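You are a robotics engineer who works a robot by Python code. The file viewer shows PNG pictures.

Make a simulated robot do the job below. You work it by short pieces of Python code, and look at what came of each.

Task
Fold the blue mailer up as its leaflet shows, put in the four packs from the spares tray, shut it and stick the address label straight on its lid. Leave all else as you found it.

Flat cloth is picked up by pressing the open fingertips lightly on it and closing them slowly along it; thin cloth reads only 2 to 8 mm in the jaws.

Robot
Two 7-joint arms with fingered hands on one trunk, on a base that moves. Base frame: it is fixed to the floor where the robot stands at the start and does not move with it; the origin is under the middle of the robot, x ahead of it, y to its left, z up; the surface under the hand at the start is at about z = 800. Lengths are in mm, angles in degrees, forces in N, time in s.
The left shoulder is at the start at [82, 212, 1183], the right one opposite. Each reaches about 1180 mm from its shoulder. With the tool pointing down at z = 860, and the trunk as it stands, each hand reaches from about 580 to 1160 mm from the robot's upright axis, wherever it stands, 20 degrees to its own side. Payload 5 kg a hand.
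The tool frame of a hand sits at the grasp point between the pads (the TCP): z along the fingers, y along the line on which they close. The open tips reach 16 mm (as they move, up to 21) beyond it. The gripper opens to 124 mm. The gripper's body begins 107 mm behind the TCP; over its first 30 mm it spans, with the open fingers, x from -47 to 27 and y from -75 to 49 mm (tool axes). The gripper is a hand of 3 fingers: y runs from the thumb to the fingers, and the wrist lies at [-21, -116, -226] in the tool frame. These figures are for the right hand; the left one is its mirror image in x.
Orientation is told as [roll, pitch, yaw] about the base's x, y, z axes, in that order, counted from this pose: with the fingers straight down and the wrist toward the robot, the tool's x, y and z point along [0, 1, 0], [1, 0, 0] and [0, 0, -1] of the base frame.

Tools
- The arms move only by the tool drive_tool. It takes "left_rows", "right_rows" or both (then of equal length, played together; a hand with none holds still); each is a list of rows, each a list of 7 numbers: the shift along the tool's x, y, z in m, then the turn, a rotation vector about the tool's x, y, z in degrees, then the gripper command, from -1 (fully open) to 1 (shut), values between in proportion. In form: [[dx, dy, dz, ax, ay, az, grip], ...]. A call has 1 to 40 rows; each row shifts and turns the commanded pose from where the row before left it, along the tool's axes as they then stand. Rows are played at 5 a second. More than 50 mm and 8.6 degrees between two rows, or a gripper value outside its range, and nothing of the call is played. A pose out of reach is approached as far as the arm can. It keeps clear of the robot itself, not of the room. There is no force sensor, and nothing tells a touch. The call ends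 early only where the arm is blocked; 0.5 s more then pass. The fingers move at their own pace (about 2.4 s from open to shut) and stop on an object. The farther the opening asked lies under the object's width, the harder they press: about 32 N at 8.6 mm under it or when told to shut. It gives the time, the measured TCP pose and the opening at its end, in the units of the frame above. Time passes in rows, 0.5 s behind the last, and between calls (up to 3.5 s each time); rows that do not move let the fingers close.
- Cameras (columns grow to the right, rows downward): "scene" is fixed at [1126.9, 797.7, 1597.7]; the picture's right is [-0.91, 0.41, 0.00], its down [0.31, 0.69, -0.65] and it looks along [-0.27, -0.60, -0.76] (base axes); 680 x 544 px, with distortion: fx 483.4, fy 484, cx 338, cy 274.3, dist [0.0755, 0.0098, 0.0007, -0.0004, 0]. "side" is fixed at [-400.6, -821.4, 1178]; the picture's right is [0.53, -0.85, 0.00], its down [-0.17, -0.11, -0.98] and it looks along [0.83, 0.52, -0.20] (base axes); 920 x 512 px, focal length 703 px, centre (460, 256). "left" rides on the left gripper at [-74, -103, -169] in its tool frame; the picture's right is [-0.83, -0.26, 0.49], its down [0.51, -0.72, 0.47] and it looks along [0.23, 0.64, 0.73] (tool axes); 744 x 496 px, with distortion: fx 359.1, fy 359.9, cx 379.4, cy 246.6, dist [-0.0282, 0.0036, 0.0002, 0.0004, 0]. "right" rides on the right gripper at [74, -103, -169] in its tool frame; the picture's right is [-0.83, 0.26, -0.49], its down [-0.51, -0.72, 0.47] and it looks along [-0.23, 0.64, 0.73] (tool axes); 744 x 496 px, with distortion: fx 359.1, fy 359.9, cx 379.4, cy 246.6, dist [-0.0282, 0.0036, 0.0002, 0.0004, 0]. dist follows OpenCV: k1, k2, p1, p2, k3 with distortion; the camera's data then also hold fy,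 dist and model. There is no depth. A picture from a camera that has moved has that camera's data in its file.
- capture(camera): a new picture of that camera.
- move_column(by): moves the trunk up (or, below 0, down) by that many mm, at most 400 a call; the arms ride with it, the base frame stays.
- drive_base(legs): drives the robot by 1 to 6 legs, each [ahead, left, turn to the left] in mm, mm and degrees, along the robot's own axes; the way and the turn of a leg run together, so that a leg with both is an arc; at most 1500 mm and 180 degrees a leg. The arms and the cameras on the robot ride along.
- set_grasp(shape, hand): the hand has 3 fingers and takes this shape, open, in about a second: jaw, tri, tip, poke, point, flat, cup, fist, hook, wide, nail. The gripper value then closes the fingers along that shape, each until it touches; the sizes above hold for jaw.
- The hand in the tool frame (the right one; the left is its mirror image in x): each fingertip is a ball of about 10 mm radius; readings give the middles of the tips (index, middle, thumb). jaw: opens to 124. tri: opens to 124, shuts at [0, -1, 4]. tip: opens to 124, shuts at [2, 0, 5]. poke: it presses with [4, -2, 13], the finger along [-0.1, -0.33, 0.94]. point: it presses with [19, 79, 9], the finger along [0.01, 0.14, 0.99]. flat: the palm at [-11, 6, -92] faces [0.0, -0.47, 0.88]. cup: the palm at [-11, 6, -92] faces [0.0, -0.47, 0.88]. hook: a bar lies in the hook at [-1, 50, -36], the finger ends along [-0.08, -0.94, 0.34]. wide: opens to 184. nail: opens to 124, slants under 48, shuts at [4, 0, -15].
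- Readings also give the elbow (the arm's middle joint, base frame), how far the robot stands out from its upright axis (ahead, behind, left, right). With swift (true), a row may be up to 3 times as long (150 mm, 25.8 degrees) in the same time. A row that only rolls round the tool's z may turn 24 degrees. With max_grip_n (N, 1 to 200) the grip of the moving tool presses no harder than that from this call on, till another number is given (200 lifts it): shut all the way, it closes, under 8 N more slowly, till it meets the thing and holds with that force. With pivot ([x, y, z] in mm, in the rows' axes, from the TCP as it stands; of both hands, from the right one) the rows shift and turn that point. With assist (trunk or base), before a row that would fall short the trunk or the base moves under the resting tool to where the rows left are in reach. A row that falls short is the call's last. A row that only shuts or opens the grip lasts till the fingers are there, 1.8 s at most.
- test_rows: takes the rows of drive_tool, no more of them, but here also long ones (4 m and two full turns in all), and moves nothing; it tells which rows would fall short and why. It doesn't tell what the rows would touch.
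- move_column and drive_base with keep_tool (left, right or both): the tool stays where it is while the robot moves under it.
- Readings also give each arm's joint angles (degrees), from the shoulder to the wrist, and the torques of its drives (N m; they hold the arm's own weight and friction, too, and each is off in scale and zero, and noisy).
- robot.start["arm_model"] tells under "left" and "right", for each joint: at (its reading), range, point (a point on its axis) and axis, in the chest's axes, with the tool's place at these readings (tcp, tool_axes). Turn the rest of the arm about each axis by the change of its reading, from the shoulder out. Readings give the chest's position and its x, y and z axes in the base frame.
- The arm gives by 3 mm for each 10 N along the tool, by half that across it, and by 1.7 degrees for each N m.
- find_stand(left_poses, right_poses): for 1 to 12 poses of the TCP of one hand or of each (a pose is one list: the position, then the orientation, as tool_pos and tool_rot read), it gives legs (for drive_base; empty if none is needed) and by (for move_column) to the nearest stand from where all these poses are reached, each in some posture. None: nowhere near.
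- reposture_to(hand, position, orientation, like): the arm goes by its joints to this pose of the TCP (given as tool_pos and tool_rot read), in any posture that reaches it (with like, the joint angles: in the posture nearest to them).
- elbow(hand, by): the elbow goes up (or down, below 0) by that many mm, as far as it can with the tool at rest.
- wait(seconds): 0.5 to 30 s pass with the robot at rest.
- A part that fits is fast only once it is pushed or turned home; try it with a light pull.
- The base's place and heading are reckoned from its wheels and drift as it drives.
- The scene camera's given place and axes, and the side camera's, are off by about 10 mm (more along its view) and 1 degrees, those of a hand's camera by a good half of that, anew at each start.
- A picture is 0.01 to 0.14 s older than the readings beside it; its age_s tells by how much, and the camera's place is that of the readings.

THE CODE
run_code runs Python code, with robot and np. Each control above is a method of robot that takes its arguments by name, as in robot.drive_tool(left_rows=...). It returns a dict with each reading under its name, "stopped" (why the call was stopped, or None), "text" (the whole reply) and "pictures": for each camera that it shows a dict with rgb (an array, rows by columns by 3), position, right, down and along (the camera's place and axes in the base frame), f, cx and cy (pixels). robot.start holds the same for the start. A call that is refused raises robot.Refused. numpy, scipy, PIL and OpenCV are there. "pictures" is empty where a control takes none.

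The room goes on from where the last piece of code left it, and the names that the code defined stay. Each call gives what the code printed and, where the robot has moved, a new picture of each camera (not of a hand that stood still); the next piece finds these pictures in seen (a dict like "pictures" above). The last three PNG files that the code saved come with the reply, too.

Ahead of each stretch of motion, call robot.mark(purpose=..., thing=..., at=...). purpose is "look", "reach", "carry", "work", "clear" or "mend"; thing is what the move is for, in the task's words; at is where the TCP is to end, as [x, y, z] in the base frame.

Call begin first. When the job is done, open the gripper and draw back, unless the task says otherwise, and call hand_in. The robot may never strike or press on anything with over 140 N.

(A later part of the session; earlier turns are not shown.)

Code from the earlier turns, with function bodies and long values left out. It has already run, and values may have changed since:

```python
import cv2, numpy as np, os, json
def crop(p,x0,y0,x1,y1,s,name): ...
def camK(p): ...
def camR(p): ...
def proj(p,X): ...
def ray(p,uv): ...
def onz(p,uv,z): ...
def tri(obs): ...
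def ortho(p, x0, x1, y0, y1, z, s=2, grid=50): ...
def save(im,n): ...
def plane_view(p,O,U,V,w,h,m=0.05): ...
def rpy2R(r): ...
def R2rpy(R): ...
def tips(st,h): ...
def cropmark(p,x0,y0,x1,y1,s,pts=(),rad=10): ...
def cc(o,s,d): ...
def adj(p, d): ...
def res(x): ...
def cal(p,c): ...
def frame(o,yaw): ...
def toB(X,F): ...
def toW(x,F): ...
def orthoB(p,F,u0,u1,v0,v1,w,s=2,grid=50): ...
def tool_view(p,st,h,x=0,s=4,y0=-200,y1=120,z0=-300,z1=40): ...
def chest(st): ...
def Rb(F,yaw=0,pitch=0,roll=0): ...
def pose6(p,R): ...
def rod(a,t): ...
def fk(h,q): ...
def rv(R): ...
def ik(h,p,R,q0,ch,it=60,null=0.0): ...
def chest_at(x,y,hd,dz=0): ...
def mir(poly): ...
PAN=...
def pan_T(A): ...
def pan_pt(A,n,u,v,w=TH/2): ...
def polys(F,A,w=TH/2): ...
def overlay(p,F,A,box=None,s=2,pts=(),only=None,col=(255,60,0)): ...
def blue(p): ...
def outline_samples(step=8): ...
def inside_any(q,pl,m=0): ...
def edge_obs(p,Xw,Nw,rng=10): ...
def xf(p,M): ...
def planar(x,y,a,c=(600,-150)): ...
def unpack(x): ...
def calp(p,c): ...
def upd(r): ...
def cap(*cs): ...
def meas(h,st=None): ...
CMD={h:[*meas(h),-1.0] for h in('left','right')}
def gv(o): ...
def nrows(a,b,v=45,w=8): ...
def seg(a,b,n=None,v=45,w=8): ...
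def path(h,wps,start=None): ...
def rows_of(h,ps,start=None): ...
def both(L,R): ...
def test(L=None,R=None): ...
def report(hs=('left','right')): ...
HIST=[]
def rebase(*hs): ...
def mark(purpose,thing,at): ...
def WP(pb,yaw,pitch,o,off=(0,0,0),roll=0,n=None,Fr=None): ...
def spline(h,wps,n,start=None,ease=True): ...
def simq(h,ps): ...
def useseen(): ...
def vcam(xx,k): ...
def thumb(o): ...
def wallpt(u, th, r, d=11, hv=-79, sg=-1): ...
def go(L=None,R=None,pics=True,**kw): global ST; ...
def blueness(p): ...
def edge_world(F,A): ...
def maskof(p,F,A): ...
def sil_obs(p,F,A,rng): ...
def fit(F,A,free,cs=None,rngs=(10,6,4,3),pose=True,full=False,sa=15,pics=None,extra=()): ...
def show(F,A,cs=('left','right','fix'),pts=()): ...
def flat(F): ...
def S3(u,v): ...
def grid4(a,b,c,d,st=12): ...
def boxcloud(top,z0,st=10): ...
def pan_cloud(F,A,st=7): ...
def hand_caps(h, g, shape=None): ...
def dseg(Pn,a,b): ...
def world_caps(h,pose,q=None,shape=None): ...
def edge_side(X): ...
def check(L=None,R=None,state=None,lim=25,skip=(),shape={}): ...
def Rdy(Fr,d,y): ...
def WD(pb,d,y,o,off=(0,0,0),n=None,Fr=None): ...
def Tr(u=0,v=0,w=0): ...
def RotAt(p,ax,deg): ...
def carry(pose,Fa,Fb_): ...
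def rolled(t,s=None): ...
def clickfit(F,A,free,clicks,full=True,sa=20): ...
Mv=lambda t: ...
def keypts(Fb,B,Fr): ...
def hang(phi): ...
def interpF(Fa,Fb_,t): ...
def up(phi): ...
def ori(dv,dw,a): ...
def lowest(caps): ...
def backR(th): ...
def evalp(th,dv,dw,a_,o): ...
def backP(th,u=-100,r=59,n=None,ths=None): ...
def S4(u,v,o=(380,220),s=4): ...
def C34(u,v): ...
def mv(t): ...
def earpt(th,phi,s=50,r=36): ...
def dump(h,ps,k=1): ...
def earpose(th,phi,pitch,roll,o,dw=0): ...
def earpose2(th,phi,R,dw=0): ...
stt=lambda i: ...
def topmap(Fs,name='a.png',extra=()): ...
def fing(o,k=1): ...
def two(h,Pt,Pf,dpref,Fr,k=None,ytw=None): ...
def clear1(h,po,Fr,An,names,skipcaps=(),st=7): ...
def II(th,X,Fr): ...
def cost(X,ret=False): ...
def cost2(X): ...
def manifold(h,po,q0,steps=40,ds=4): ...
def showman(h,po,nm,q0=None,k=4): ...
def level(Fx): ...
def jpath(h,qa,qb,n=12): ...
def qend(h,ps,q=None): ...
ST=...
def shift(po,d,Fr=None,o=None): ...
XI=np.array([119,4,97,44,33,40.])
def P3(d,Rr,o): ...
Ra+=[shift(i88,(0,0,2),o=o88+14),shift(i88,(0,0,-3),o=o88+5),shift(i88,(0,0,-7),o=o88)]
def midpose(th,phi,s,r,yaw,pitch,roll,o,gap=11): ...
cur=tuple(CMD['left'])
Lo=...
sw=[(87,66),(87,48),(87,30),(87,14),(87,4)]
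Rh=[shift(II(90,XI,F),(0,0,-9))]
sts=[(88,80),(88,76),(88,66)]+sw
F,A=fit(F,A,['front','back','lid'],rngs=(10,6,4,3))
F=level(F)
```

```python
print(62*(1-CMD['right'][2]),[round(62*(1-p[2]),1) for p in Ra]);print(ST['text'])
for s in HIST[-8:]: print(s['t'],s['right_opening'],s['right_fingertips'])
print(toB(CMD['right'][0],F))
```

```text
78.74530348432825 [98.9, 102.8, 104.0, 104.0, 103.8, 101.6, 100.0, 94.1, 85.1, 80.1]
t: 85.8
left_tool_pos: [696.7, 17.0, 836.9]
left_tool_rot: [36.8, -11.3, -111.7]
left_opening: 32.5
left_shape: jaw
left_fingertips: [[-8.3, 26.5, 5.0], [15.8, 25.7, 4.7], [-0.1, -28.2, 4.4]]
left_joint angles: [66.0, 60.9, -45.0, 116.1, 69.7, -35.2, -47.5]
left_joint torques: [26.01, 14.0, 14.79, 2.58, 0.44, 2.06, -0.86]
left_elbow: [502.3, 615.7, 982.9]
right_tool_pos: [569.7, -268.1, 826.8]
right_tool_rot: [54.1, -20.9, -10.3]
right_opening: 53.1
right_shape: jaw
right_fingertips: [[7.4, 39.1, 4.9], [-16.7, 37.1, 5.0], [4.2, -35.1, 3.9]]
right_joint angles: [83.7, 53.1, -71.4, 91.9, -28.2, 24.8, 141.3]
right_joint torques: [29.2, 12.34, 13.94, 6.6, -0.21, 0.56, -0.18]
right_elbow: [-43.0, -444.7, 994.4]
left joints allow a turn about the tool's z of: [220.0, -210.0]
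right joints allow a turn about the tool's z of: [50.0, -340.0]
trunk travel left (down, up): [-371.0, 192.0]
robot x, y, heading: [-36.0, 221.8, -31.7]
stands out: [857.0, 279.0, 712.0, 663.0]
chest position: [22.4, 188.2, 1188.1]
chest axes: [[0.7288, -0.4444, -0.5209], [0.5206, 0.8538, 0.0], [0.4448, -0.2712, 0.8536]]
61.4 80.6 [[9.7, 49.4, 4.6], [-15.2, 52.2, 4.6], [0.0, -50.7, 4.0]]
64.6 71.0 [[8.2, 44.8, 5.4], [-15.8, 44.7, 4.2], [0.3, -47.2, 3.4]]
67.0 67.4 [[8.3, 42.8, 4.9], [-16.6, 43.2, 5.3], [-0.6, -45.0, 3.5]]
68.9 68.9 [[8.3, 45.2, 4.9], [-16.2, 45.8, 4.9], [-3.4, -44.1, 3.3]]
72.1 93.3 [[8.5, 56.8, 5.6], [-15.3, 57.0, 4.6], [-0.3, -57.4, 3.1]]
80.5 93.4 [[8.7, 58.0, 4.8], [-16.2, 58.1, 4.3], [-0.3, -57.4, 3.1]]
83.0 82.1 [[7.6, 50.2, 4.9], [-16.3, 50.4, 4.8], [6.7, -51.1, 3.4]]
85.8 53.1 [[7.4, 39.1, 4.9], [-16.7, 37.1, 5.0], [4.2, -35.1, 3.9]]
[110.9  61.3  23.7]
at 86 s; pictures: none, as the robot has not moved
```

```python
A.update(back=85,earBL=-5,lid=0)
def II2(th):
    k=np.clip((th-85)/56,0,1)
    return II(th,[114,29,100-2*k,36+5*k,33,40],F)
for th in(85,100,115,130,141):
    po=II2(th);Rl=F[:3,:3].T@po[1];o=62*(1-po[2])
    c=clear1('right',po,F,dict(A,back=th,lid=3,earBL=0),['wingR','earBR','lid','front','earFR','back'],[(2,'back'),(5,'back')])
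    print(th,toB(po[0],F),'d',Rl[:,2]*100,'y',Rl[:,1]*100,'o',round(o),[toB(po[0]+po[1]@fing(o,k),F) for k in(0,1)],[(k,round(v)) for k,v in sorted(c.items(),key=lambda t:t[1])[:3]])
dump(0,[tuple(CMD['right'])])
```

```text
85 [109.7  64.3  27.9] d [-84.4   0.9 -53.6] y [-21.2  91.3  34.9] o 54 [array([94. , 94.3, 44.8]), array([106. , 104.3,  25.9])] [(('palm', 10, 'earBR'), 8), (('idx', 1, 'back'), 9), (('idx', 0, 'wingR'), 9)]
100 [109.4  58.4  30.5] d [-83.8   5.5 -54.3] y [-24.5  85.1  46.4] o 46 [array([93.5, 82. , 49.2]), array([105.4,  94.8,  32. ])] [(('thb', 7, 'table'), 7), (('idx', 1, 'back'), 11), (('palm', 9, 'wingR'), 12)]
115 [109.1  52.   31.4] d [-83.4   8.4 -54.6] y [-29.2  77.2  56.5] o 37 [array([93.2, 68.6, 50. ]), array([104.7,  84. ,  34.8])] [(('wrist', 14, 'table'), 4), (('thb', 7, 'table'), 5), (('mid', 5, 'earBR'), 13)]
130 [108.8  45.5  30.4] d [-82.5   8.6 -55.8] y [-36.5  67.2  64.4] o 26 [array([93.1, 54.9, 47. ]), array([103.7,  73. ,  34.2])] [(('wrist', 14, 'table'), -2), (('thb', 7, 'table'), 3), (('mid', 5, 'earBR'), 12)]
141 [108.5  41.1  28.6] d [-80.7   6.3 -58.7] y [-44.7  58.6  67.6] o 18 [array([93.3, 45.5, 42.4]), array([102.7,  65.3,  31.5])] [(('wrist', 14, 'table'), 1), (('thb', 7, 'table'), 2), (('thb', 6, 'earBR'), 7)]
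0 [110.9  61.3  23.7] d [-84.  -0. -55.] y [-24.  90.  36.] g -0.27
at 86 s; pictures: none, as the robot has not moved
```

```python
def II2(th):
    k=np.clip((th-85)/56,0,1)
    return II(th,[114,29,100-3*k,36+2*k,35,47],F)
def oo(po): return 62*(1-po[2])
ov=[85,92.5,100,107.5,115]
Rv=[shift(II2(t),(0,0,-9),o=78.745 if i==0 else 78.745-4.4*i) for i,t in enumerate(ov)]
Lv=[midpose(t,-3,59,45,-78,14,36+i*0.7,34) for i,t in enumerate(ov)]
print([round(oo(II2(t)),1) for t in ov]);dump(0,Rv);dump(0,Lv)
Rchk=[(p[0],p[1],II2(t)[2]) for p,t in zip(Rv,ov)]
check(Lv,Rchk,lambda i:(F,dict(A,back=ov[i],earBL=-3,lid=3)))
```

```text
[54.3, 50.4, 46.2, 41.7, 36.9]
0 [109.6  64.2  18.9] d [-83.   2. -56.] y [-21.  91.  35.] g -0.27
1 [109.3  61.4  20.3] d [-82.   5. -57.] y [-23.  89.  40.] g -0.2
2 [109.1  58.4  21.2] d [-81.   7. -58.] y [-25.  86.  45.] g -0.13
3 [108.8  55.3  21.7] d [-80.   9. -59.] y [-28.  82.  50.] g -0.06
4 [108.5  52.2  21.8] d [-79.  10. -60.] y [-31.  78.  54.] g 0.01
0 [-202.3   58.    35.5] d [ 12.  61. -78.] y [98.  6. 20.] g 0.45
1 [-202.3   52.2   34.4] d [ 12.  62. -78.] y [98.  6. 19.] g 0.45
2 [-202.3   46.6   32.6] d [ 11.  63. -77.] y [98.  6. 19.] g 0.45
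3 [-202.4   41.3   30.1] d [ 11.  64. -76.] y [98.  6. 19.] g 0.45
4 [-202.4   36.3   26.8] d [ 11.  65. -76.] y [98.  5. 19.] g 0.45
  near ('right', 'thb', 'table') -6.1 row 0
  near ('right', 'palm', 'earBR') 2.8 row 0
  near ('right', 'flange', 'label') 24.0 row 0
  near ('left', 'mid', 'earBL') 1.7 row 3
  near ('right', 'idx', 'back') -1.3 row 4
  near ('right', 'thb', 'sideR') -4.6 row 4
  near ('right', 'thb', 'base') -6.1 row 4
  near ('right', 'wrist', 'table') 13.5 row 4
  near ('right', 'mid', 'back') 5.5 row 4
  near ('left', 'mid', 'wingL') 7.9 row 4
  near ('left', 'thb', 'innerL') 7.6 row 4
  joints {'left': (24, 4, array([ 62.,  63., -44., 120.,  62., -32., -43.])), 'right': (30, 0, array([ 84.,  53., -73.,  92., -29.,  22., 142.]))} {'left': array([ 62.,  63., -44., 120.,  62., -32., -43.]), 'right': array([ 76.,  52., -63.,  94., -30.,  25., 126.])}
at 86 s; pictures: none, as the robot has not moved
```

```python
mark('work','blue mailer: press the back wall past upright to set its crease',Rv[-1][0])
go(Lv,Rv)
```

```text
t 88.2
left B [-201.4   36.6   25.8] err [ 0.9  0.3 -1. ] rot [ 0.1 -0.  -0.2] open 32.5 q [62.4, 63.3, -45.0, 120.1, 62.4, -31.6, -43.1] elbow [-676. -394.  188.]
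   tips [[-173.6, 34.8, 21.8], [-178.2, 53.0, 37.0], [-228.6, 38.0, 17.1]] tool [[-8.3, 26.5, 5.0], [15.8, 25.7, 4.7], [-0.1, -28.2, 4.4]] tq [23.74, 15.58, 14.32, 2.65, 0.44, 2.11, -0.88]
right B [110.9  53.8  22.7] err [2.3 1.6 0.9] rot [-0.4  0.2 -0.1] open 45.0 q [76.5, 52.7, -62.9, 93.9, -29.4, 25.2, 126.2] elbow [ 526. -441.  163.]
   tips [[93.1, 72.5, 40.8], [107.1, 89.7, 28.5], [114.0, 36.4, 12.8]] tool [[8.8, 29.8, 5.2], [-16.3, 32.6, 3.1], [3.0, -19.9, 1.7]] tq [28.02, 14.0, 14.59, 8.3, 0.06, 0.46, -0.01]
at 88 s; pictures: scene, right, left, side
```

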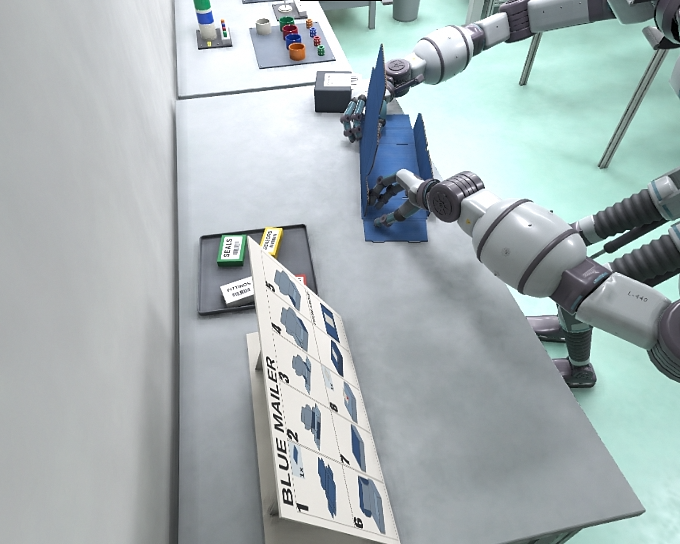

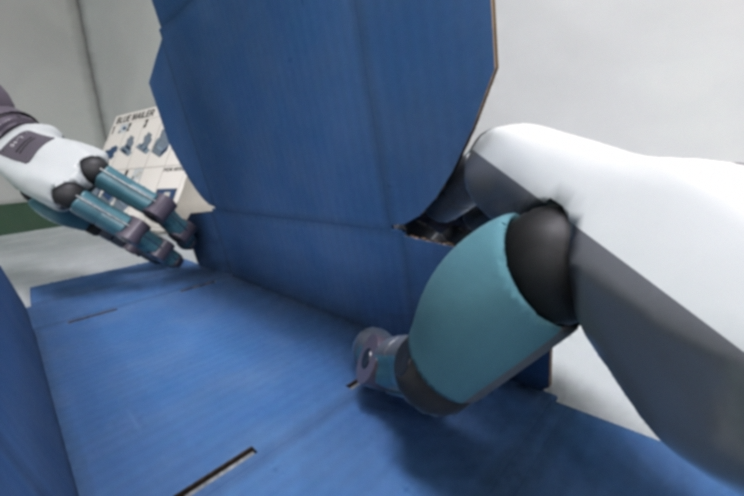

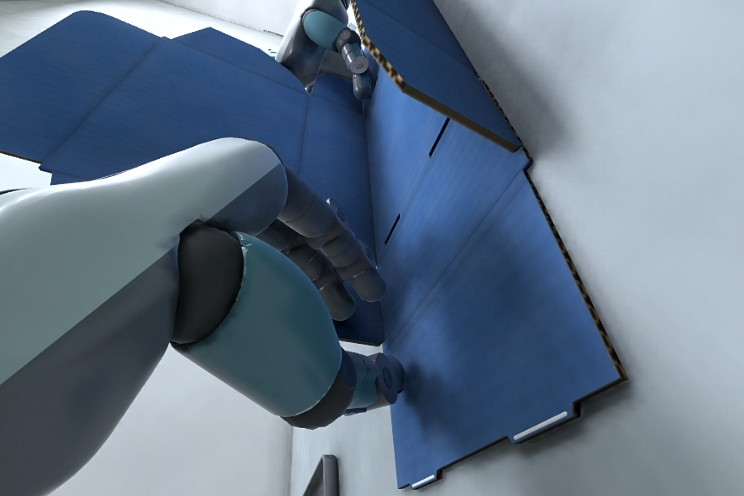

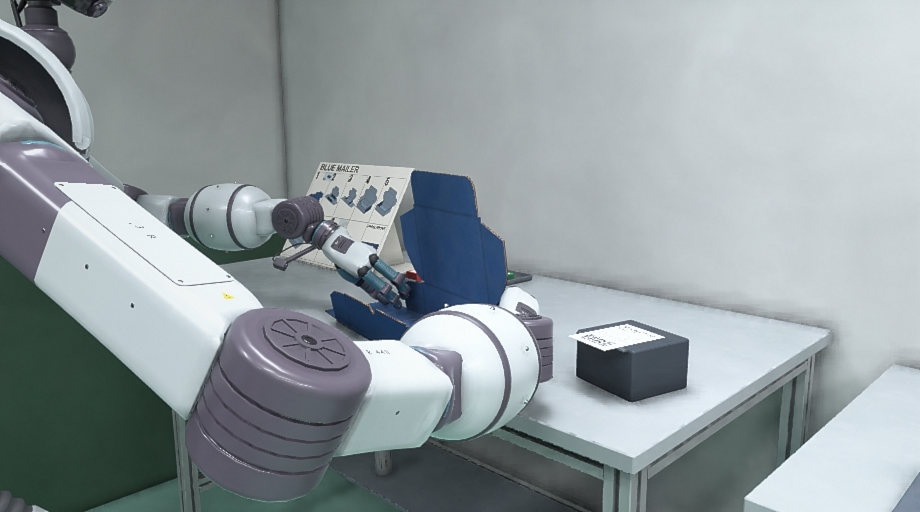

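```python
useseen()
A.update(back=115,earBL=0)
show(F,A)
```

```text
at 88 s; pictures: a.png, b.png, c.png
```

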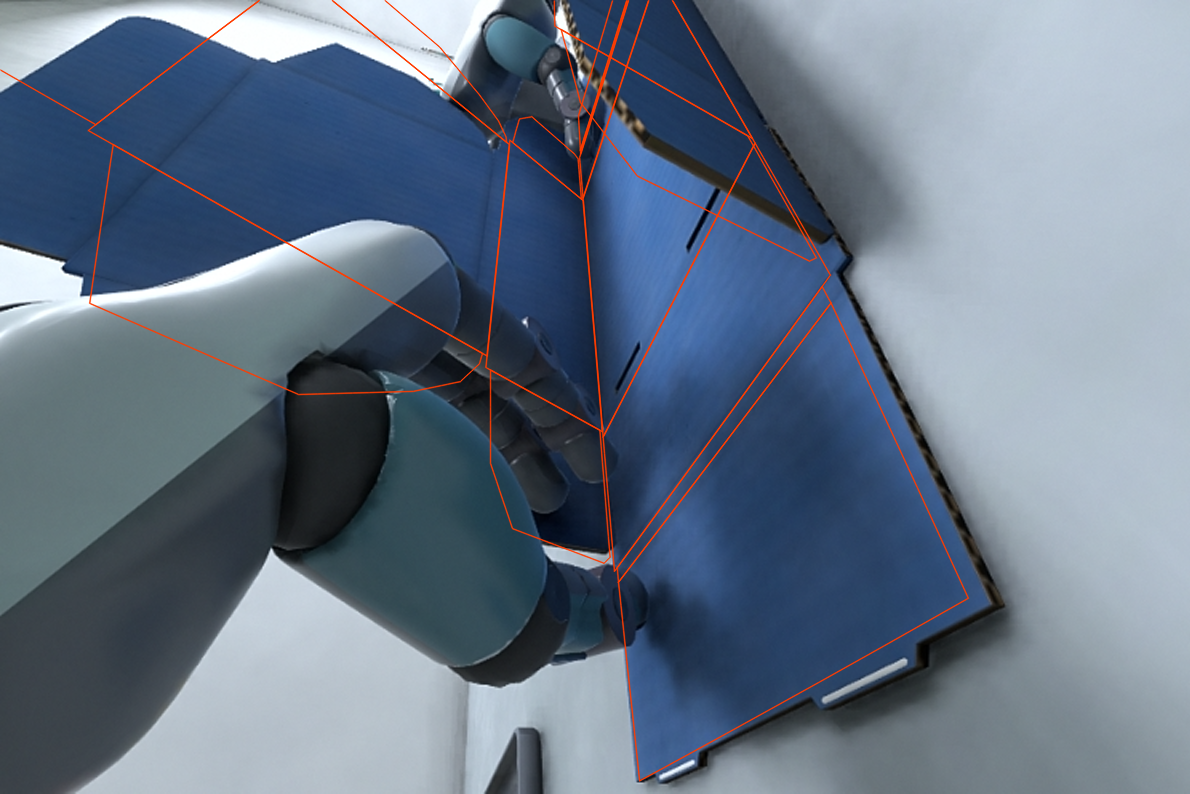

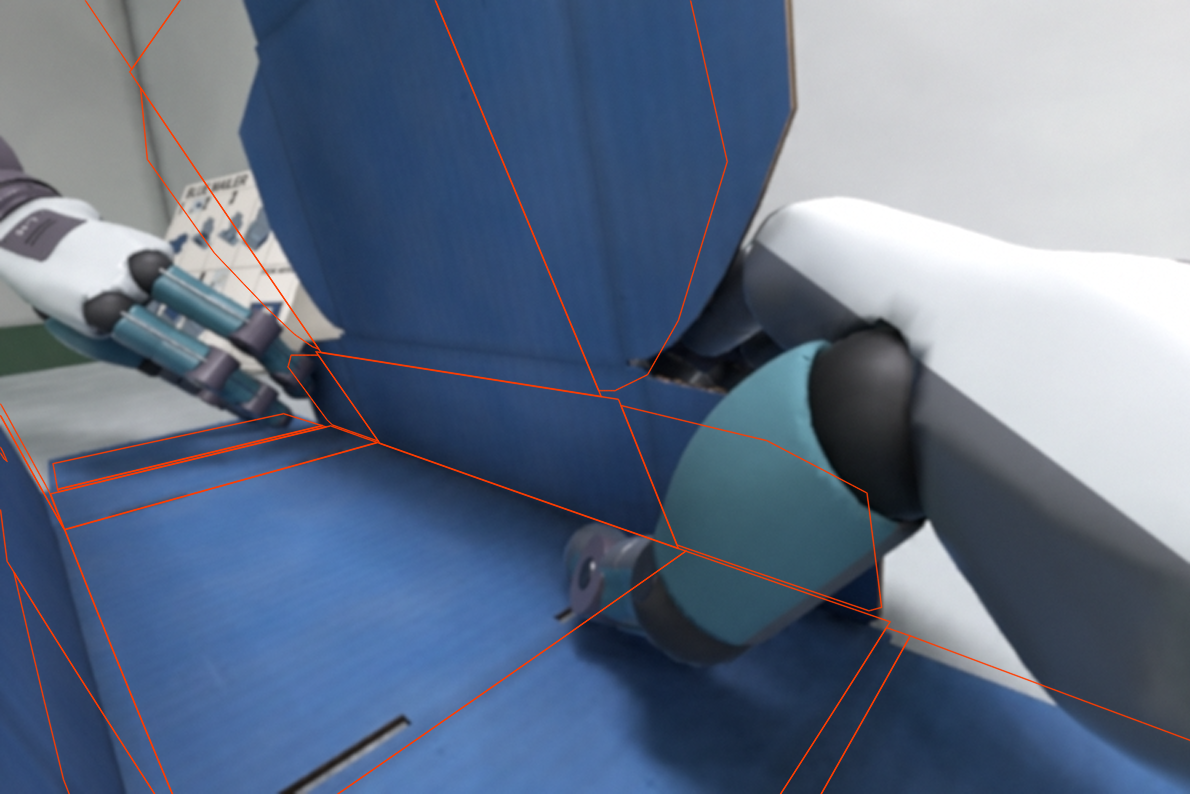

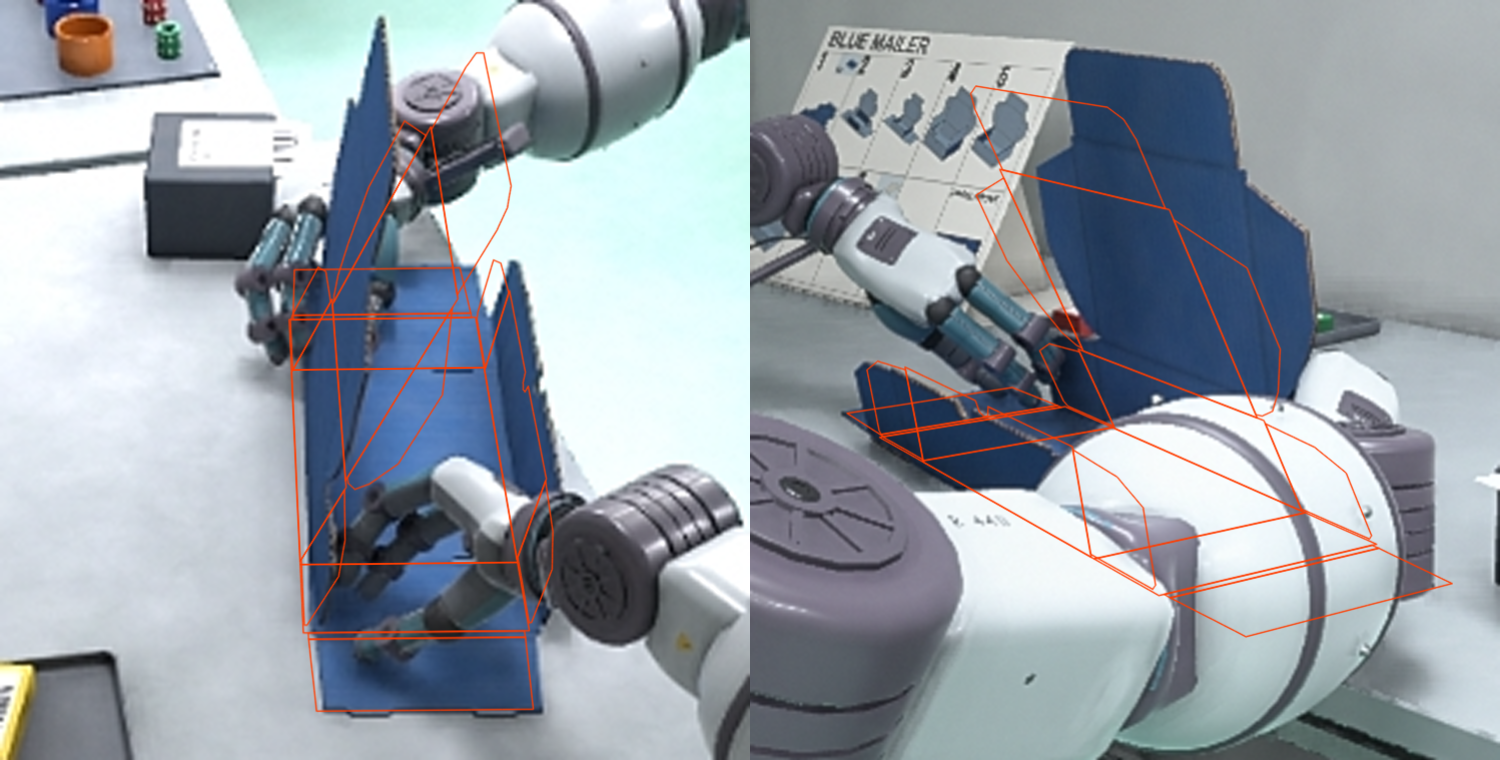

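```python
Fb0=F.copy()
A.update(back=100,earBL=-5,lid=1)
F=F@Tr(0,-8,0)
F,A=fit(F,A,['front','back','lid'],rngs=(14,10,6,4,3));F=level(F)
print(toB(F[:3,3],Fb0));show(F,A);report()
print([round(float(edge_side(toW(pan_pt({},'base',*p),F)))) for p in PAN['base'][3]])
```

```text
fit shift [-0.7 -0.7 -0.   0.   0.  -1. ] {'front': (np.float64(79.9), 50), 'back': (np.float64(98.6), 31), 'lid': (np.float64(-0.6), 8)} n [202, 113, 45, 41] mad 0.65
[-0.7 -8.7  0. ]
left B [-201.5   41.7   25.8] err [ 0.9  0.3 -1. ] rot [ 0.1 -0.  -0.2] open 32.5 q [62.4, 63.3, -45.0, 120.1, 62.4, -31.6, -43.1] elbow [-668. -397.  188.]
   tips [[-173.6, 40.4, 21.8], [-178.6, 58.5, 37.0], [-228.7, 42.6, 17.1]] tool [[-8.3, 26.5, 5.0], [15.8, 25.7, 4.7], [-0.1, -28.2, 4.4]] tq [23.74, 15.58, 14.32, 2.65, 0.44, 2.11, -0.88]
right B [110.4  64.4  22.7] err [2.3 1.6 0.9] rot [-0.4  0.2 -0.1] open 45.0 q [76.5, 52.7, -62.9, 93.9, -29.4, 25.2, 126.2] elbow [ 534. -423.  163.]
   tips [[92.3, 82.8, 40.8], [106.1, 100.3, 28.5], [113.8, 47.1, 12.8]] tool [[8.8, 29.8, 5.2], [-16.3, 32.6, 3.1], [3.0, -19.9, 1.7]] tq [28.02, 14.0, 14.59, 8.3, 0.06, 0.46, -0.01]
[79, 25, 179, 233]
at 88 s; pictures: a.png, b.png, c.png
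```

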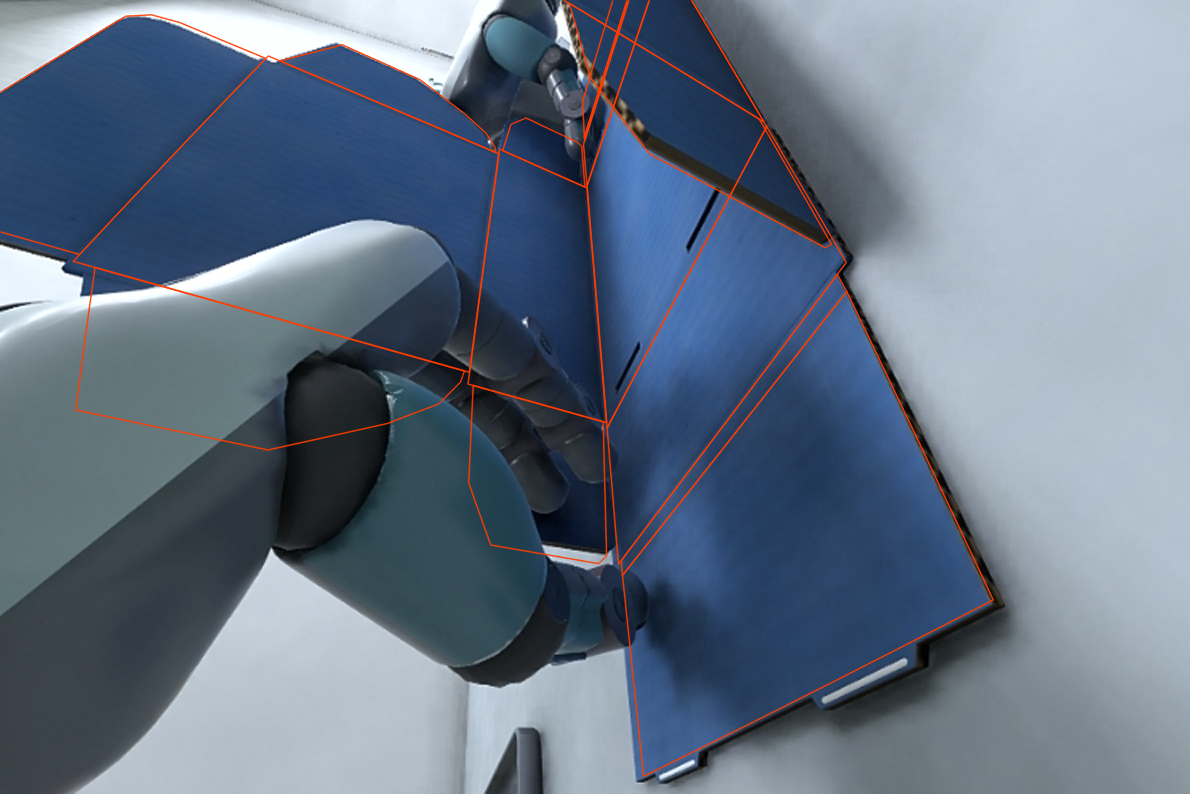

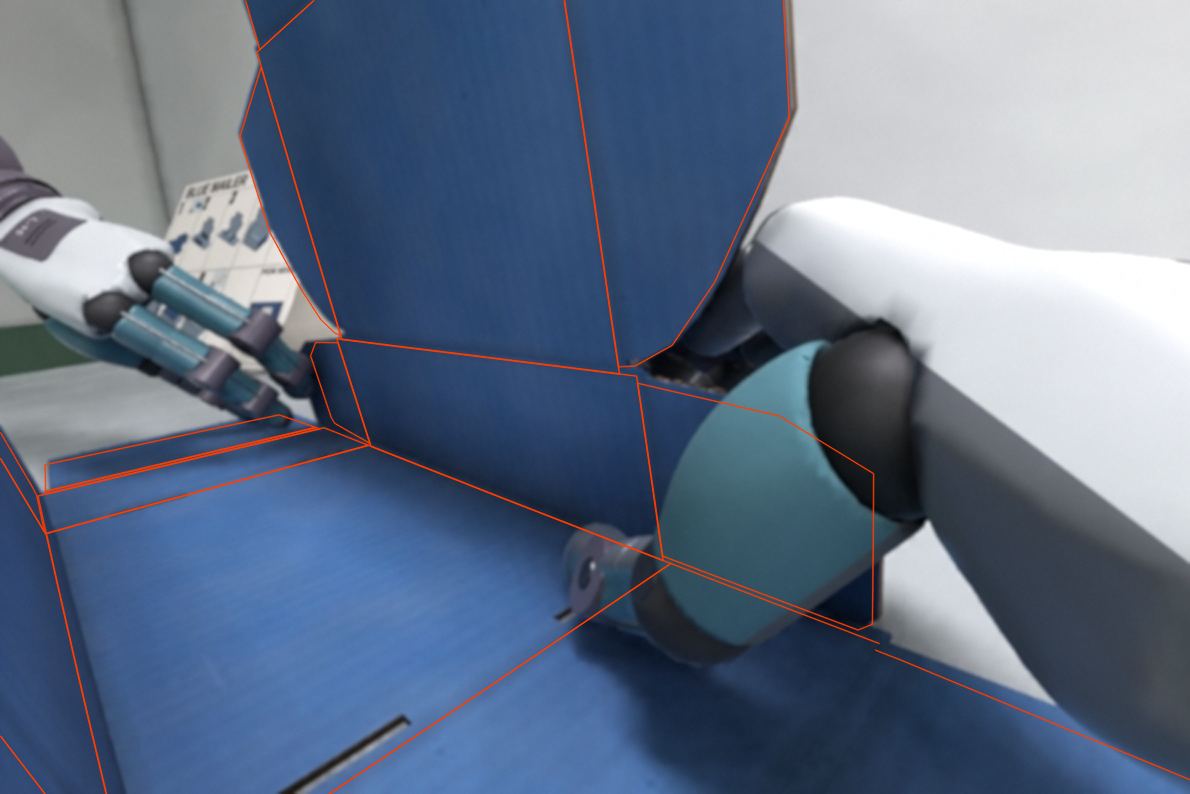

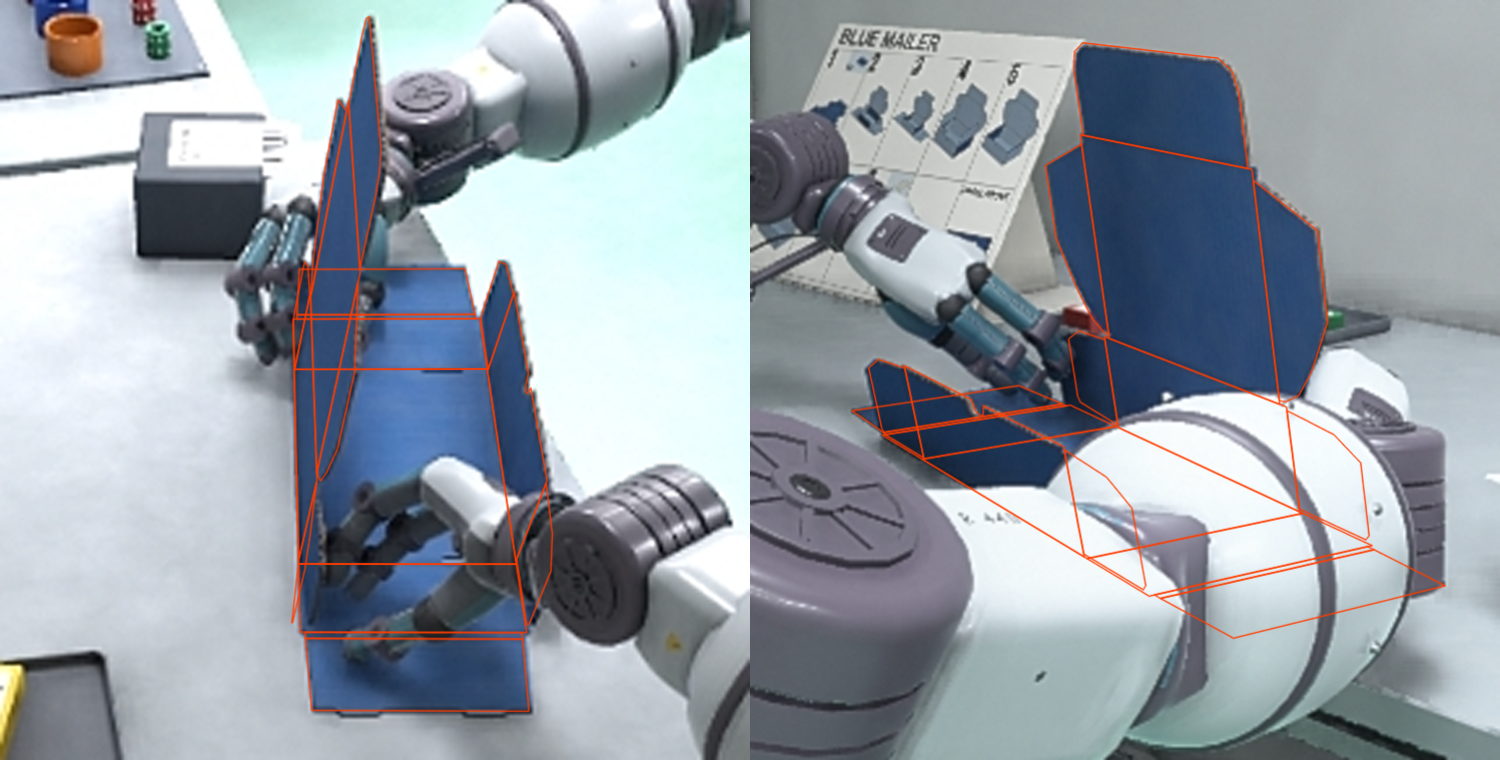

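```python
def pinchB(th,u,r,tilt,e,yu=-0.08,o=3):
    a=np.radians(tilt);y_=np.array([yu,np.cos(a),np.sin(a)]);y_/=np.linalg.norm(y_)
    up=np.cross([1,0,0],y_);up/=np.linalg.norm(up);ax=np.cross(y_,up);e=np.radians(e)
    d=-np.cos(e)*ax-np.sin(e)*up
    return WD(wallpt(u,th,r,0,79,1),d,y_,o,off=(0,-1,3))
for u,r in((101,44),(105,40)):
  for e in(32,40,48):
    for th,tilt in((105,30),(120,33),(141,36)):
        po=pinchB(th,u,r,tilt,e)
        c=clear1('right',po,F,dict(A,back=th,lid=3,earBL=0),['wingR','earBR','lid','front','earFR','back'],[(2,'back'),(5,'back'),(8,'back')])
        print(u,r,e,th,[(k,round(v)) for k,v in sorted(c.items(),key=lambda t:t[1])[:4]])
dump(0,[tuple(CMD['right']),pinchB(105,101,44,30,40),pinchB(141,101,44,36,40)])
```

```text
101 44 32 105 [(('palm', 9, 'wingR'), 9), (('mid', 5, 'earBR'), 9), (('thb', 8, 'earBR'), 9), (('idx', 2, 'lid'), 10)]
101 44 32 120 [(('wrist', 14, 'table'), 0), (('mid', 5, 'earBR'), 7), (('thb', 8, 'earBR'), 9), (('thb', 7, 'earBR'), 13)]
101 44 32 141 [(('wrist', 14, 'table'), -18), (('mid', 5, 'earBR'), 4), (('thb', 6, 'wingR'), 6), (('thb', 8, 'earBR'), 8)]
101 44 40 105 [(('palm', 9, 'wingR'), -7), (('mid', 5, 'earBR'), 8), (('thb', 8, 'earBR'), 9), (('idx', 1, 'back'), 10)]
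101 44 40 120 [(('palm', 9, 'wingR'), -2), (('mid', 5, 'earBR'), 6), (('thb', 8, 'earBR'), 9), (('thb', 6, 'wingR'), 12)]
101 44 40 141 [(('thb', 6, 'wingR'), -6), (('mid', 5, 'earBR'), 2), (('wrist', 14, 'table'), 4), (('palm', 9, 'wingR'), 5)]
101 44 48 105 [(('palm', 9, 'wingR'), -22), (('palm', 10, 'wingR'), 0), (('mid', 5, 'earBR'), 7), (('thb', 8, 'earBR'), 10)]
101 44 48 120 [(('palm', 9, 'wingR'), -18), (('palm', 10, 'wingR'), 5), (('mid', 5, 'earBR'), 5), (('thb', 6, 'wingR'), 9)]
101 44 48 141 [(('thb', 6, 'wingR'), -16), (('palm', 9, 'wingR'), -7), (('mid', 5, 'earBR'), 2), (('thb', 7, 'earBR'), 8)]
105 40 32 105 [(('thb', 8, 'earBR'), 6), (('mid', 5, 'earBR'), 7), (('wrist', 14, 'table'), 8), (('idx', 1, 'back'), 10)]
105 40 32 120 [(('wrist', 14, 'table'), -3), (('mid', 5, 'earBR'), 5), (('thb', 8, 'earBR'), 7), (('idx', 2, 'earBR'), 12)]
105 40 32 141 [(('wrist', 14, 'table'), -20), (('mid', 5, 'earBR'), 1), (('thb', 8, 'earBR'), 6), (('thb', 7, 'table'), 6)]
105 40 40 105 [(('palm', 9, 'wingR'), -1), (('mid', 5, 'earBR'), 6), (('thb', 8, 'earBR'), 6), (('idx', 1, 'back'), 10)]
105 40 40 120 [(('palm', 9, 'wingR'), 4), (('mid', 5, 'earBR'), 4), (('thb', 8, 'earBR'), 7), (('idx', 2, 'earBR'), 13)]
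105 40 40 141 [(('thb', 6, 'wingR'), -1), (('mid', 5, 'earBR'), 0), (('wrist', 14, 'table'), 1), (('thb', 8, 'earBR'), 6)]
105 40 48 105 [(('palm', 9, 'wingR'), -17), (('palm', 10, 'wingR'), 5), (('mid', 5, 'earBR'), 5), (('thb', 8, 'earBR'), 6)]
105 40 48 120 [(('palm', 9, 'wingR'), -13), (('mid', 5, 'earBR'), 3), (('thb', 8, 'earBR'), 7), (('thb', 6, 'wingR'), 9)]
105 40 48 141 [(('thb', 6, 'wingR'), -15), (('palm', 9, 'wingR'), -3), (('mid', 5, 'earBR'), -1), (('thb', 8, 'earBR'), 6)]
0 [108.1  62.8  21.8] d [-79.   9. -60.] y [-32.  78.  54.] g 0.01
1 [103.2  67.7  45.8] d [-76.  27. -59.] y [-8. 86. 50.] g 0.95
2 [103.2  44.6  30.9] d [-76.  33. -56.] y [-8. 81. 59.] g 0.95
at 88 s; pictures: none, as the robot has not moved
```

```python
pp1=pinchB(103,103,42,30,35,o=0)
Rv=[(p,R,1.0) for p,R,g in seg(tuple(CMD['right']),pp1,4)];Rv+=[Rv[-1]]
mark('mend','blue mailer: pinch the back wall, the thumb slipped on the base',Rv[-1][0])
go(None,Rv,max_grip_n=40)
```

```text
t 89.9
left B [-201.8   39.7   25. ] err [ 0.7 -1.7 -1.8] rot [ 0.1 -0.  -0.2] open 33.1 q [62.4, 63.3, -44.9, 120.2, 62.3, -31.7, -43.0] elbow [-668. -397.  188.]
   tips [[-173.9, 38.4, 21.0], [-178.8, 56.5, 36.2], [-228.9, 40.6, 16.3]] tool [[-8.3, 26.5, 5.0], [15.8, 25.7, 4.7], [-0.1, -28.2, 4.4]] tq [22.77, 15.14, 14.25, 1.95, 0.34, 1.86, -0.78]
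right B [105.7  69.8  42.8] err [ 0.4  0.1 -1.2] rot [-0.1  0.  -0.2] open 9.8 q [73.7, 54.9, -62.2, 101.8, -25.7, 8.0, 130.7] elbow [ 546. -441.  164.]
   tips [[98.5, 81.0, 51.7], [111.9, 84.0, 34.8], [106.7, 64.3, 39.6]] tool [[5.3, 14.7, 3.8], [-15.4, 7.8, 2.5], [-0.3, -6.4, -0.4]] tq [30.07, 13.72, 18.44, 9.36, 0.26, 0.41, 0.21]
at 90 s; pictures: scene, right, side
```

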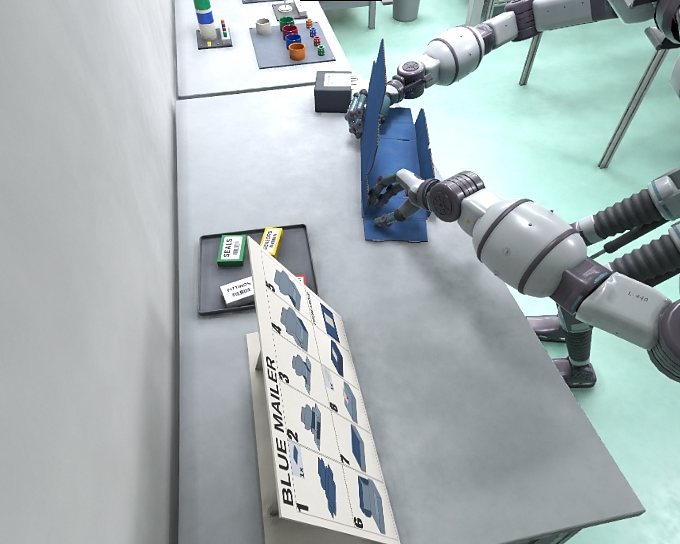

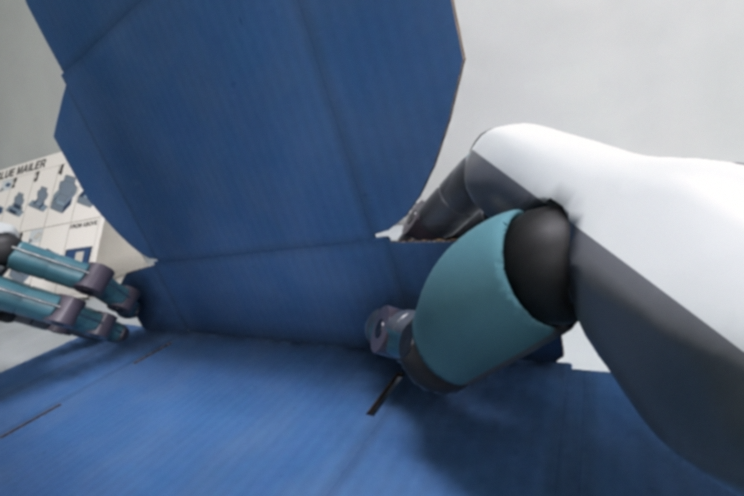

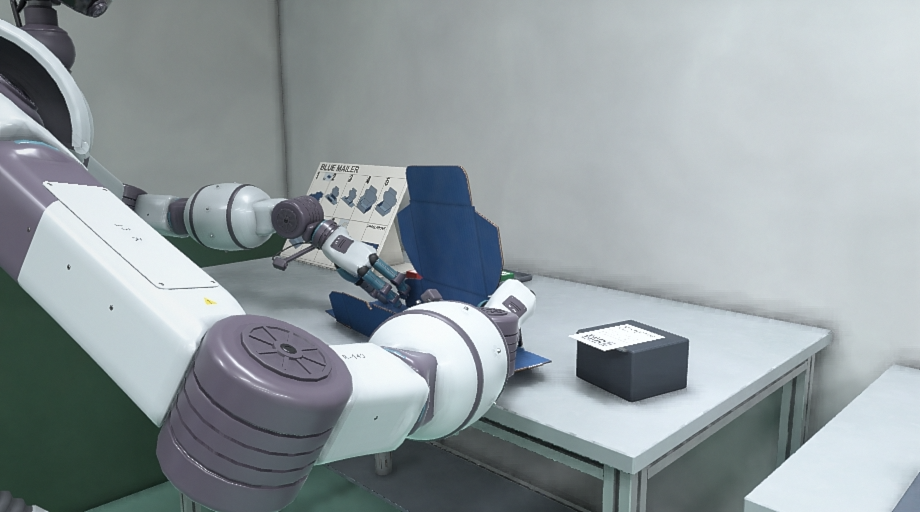

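```python
cap()
Fb0=F.copy()
F,A=fit(F,A,['front','back','lid'],rngs=(18,14,10,6,4,3),full=True)
print(toB(F[:3,3],Fb0));show(F,A);report()
```

```text
fit shift [-2.6 -1.4  7.   2.5 -1.  -0.2] {'front': (np.float64(80.1), 40), 'back': (np.float64(96.7), 31), 'lid': (np.float64(-1.6), 6)} n [196, 93, 17, 31] mad 0.58
[-2.6 -1.4  7. ]
left B [-199.    41.3   19.7] err [ 0.7 -1.8 -1.8] rot [ 0.1 -0.  -0.2] open 33.1 q [62.4, 63.3, -44.9, 120.2, 62.3, -31.7, -43.0] elbow [-661. -389.  209.]
   tips [[-171.1, 39.9, 15.3], [-175.9, 58.6, 29.8], [-226.3, 41.8, 11.5]] tool [[-8.3, 26.5, 5.0], [15.8, 25.7, 4.7], [-0.1, -28.2, 4.4]] tq [22.77, 15.14, 14.25, 1.95, 0.34, 1.86, -0.78]
right B [108.7  72.9  30.8] err [ 0.3  0.  -1.2] rot [-0.1  0.  -0.2] open 9.8 q [73.7, 54.9, -62.2, 101.8, -25.7, 8.0, 130.7] elbow [ 553. -431.  166.]
   tips [[101.6, 84.5, 39.4], [114.7, 86.8, 22.0], [109.7, 67.3, 27.8]] tool [[5.3, 14.7, 3.8], [-15.4, 7.8, 2.5], [-0.3, -6.4, -0.4]] tq [30.07, 13.72, 18.44, 9.36, 0.26, 0.41, 0.21]
at 90 s; pictures: a.png, b.png, c.png
```

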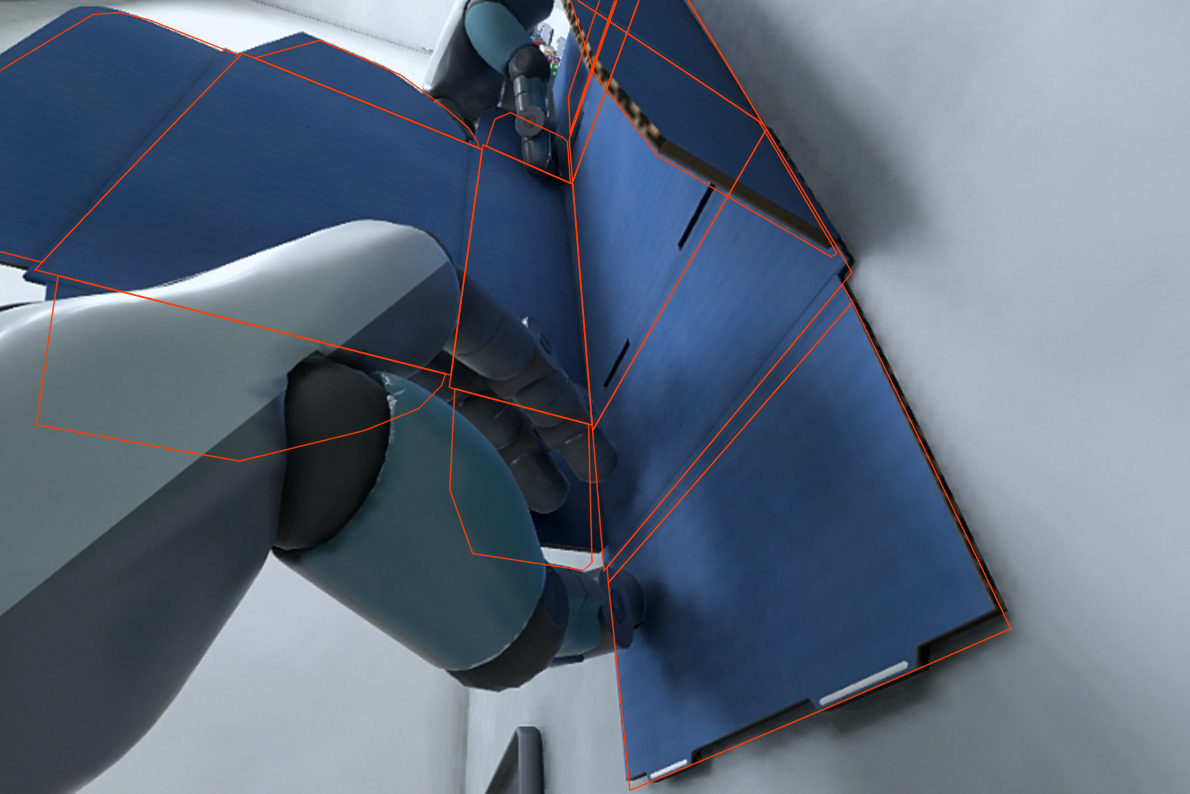

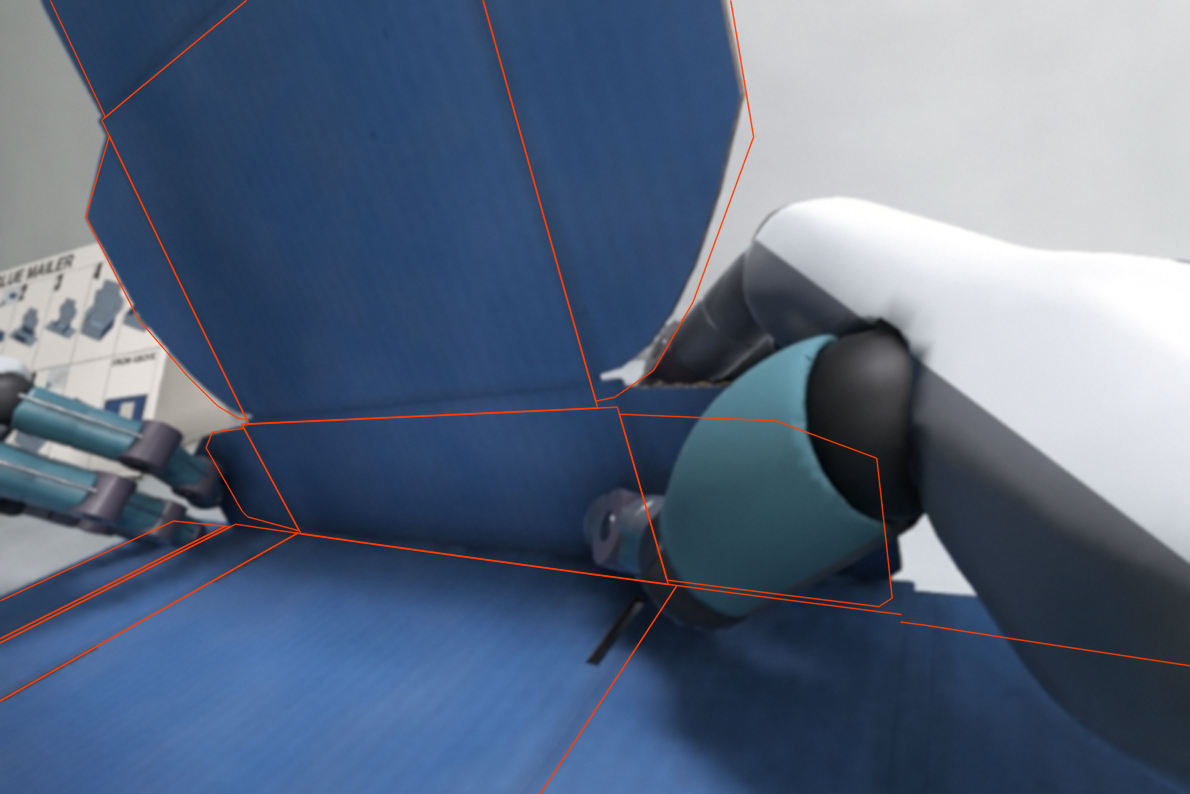

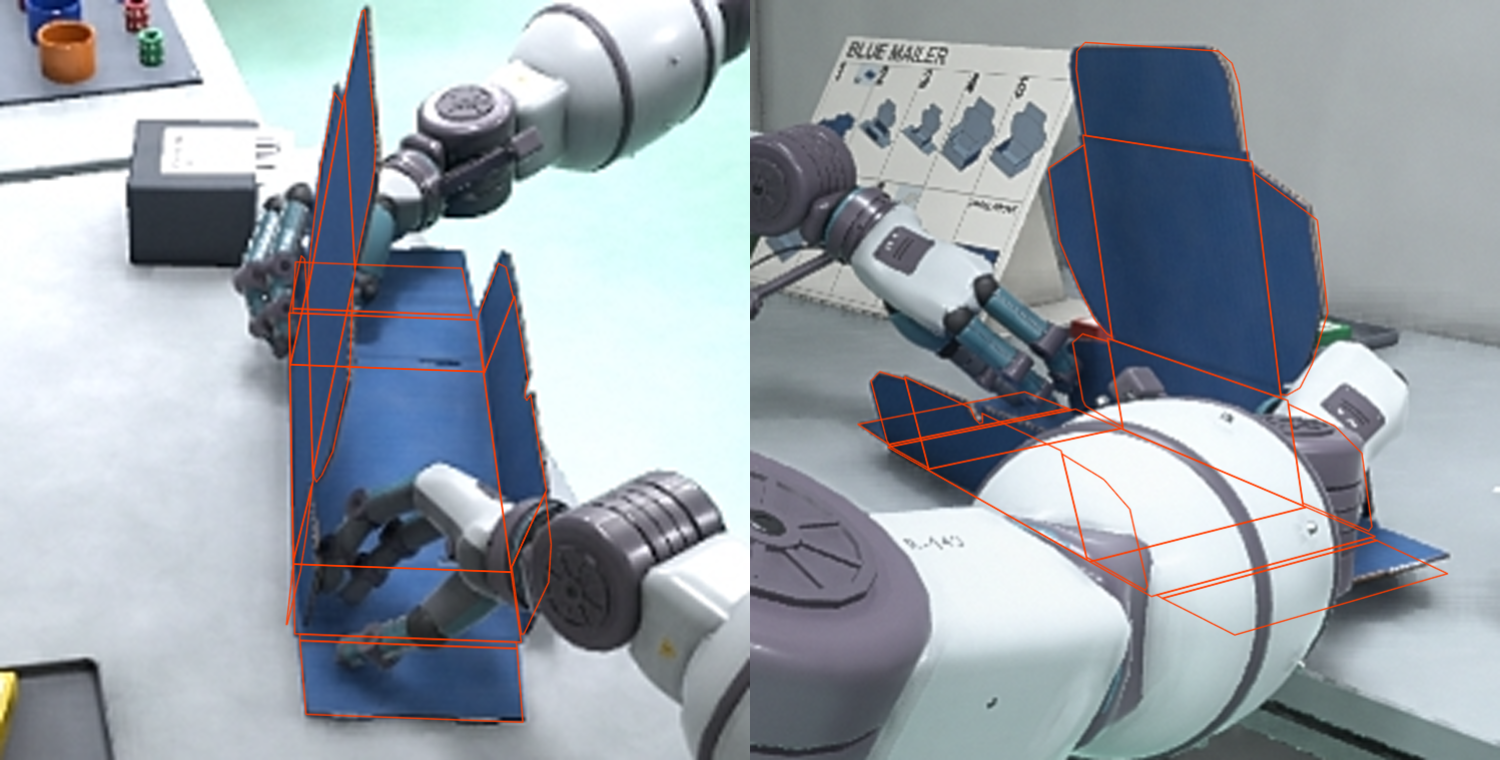

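```python
s=1.6
cl=[('right','back',119,151.5,(622/s,379/s)),('right','lid',111.5,153,(602/s,377/s)),('right','back',-119,151.5,(250/s,420/s)),('right','base',116,28,(593/s,662/s)),('right','sideR',196,79,(912/s,582/s)),
('left','base',-116,-55,(712/s,185/s)),('left','base',-116,-28,(680/s,247/s)),('left','base',-116,28,(628/s,340/s)),('left','base',-116,55,(606/s,386/s)),('left','earFL',-194,-81,(836/s,245/s))]
F,A=clickfit(F,A,['back','sideR','sideL'],cl)
F,A=fit(F,A,['front','back','lid','sideR','sideL'],rngs=(6,4,3),full=True)
print(np.linalg.inv(Fb0)@F);show(F,A);report()
print('corners',[toB(toW(pan_pt({},'base',*p,0),F),Fb0) for p in PAN['base'][3]])
```

```text
click [ 3.6 -0.   5.2 -1.2 -1.7  0.2] {'back': np.float64(94.1), 'sideR': np.float64(1.1), 'sideL': np.float64(0.0)} [0.2 0.2 0.1 1.2 1.2 5.4 4.5 2.  2.  3. ]
fit shift [-3.6  0.1 -4.   1.   0.4 -0.2] {'front': (np.float64(80.2), 40), 'back': (np.float64(89.4), 36), 'lid': (np.float64(9.9), 4), 'sideR': (np.float64(2.2), 0), 'sideL': (np.float64(2.3), 10)} n [215, 101, 18, 30] mad 0.46
[[ 1.   0.  -0.  -2.5]
 [-0.   1.  -0.  -1.5]
 [ 0.   0.   1.   8.1]
 [ 0.   0.   0.   1. ]]
left B [-198.6   41.3   23.2] err [ 0.6 -1.8 -1.8] rot [ 0.  -0.  -0.2] open 33.1 q [62.4, 63.3, -44.9, 120.2, 62.3, -31.7, -43.0] elbow [-656. -389.  222.]
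   tips [[-170.9, 39.9, 18.1], [-175.3, 58.6, 32.8], [-226.1, 41.8, 15.5]] tool [[-8.3, 26.5, 5.0], [15.8, 25.7, 4.7], [-0.1, -28.2, 4.4]] tq [22.77, 15.14, 14.25, 1.95, 0.34, 1.86, -0.78]
right B [109.2  72.9  27.4] err [ 0.3  0.  -1.2] rot [-0.1  0.  -0.2] open 9.8 q [73.7, 54.9, -62.2, 101.8, -25.7, 8.0, 130.7] elbow [ 556. -432.  151.]
   tips [[102.3, 84.4, 36.2], [115.0, 86.7, 18.6], [110.1, 67.3, 24.4]] tool [[5.3, 14.7, 3.8], [-15.4, 7.8, 2.5], [-0.3, -6.4, -0.4]] tq [30.07, 13.72, 18.44, 9.36, 0.26, 0.41, 0.21]
corners [array([-125.1,  -79.9,    0. ]), array([119.8, -80.9,   9.8]), array([120.1,  77. ,  16.2]), array([-124.7,   78. ,    6.4])]
at 90 s; pictures: a.png, b.png, c.png
```

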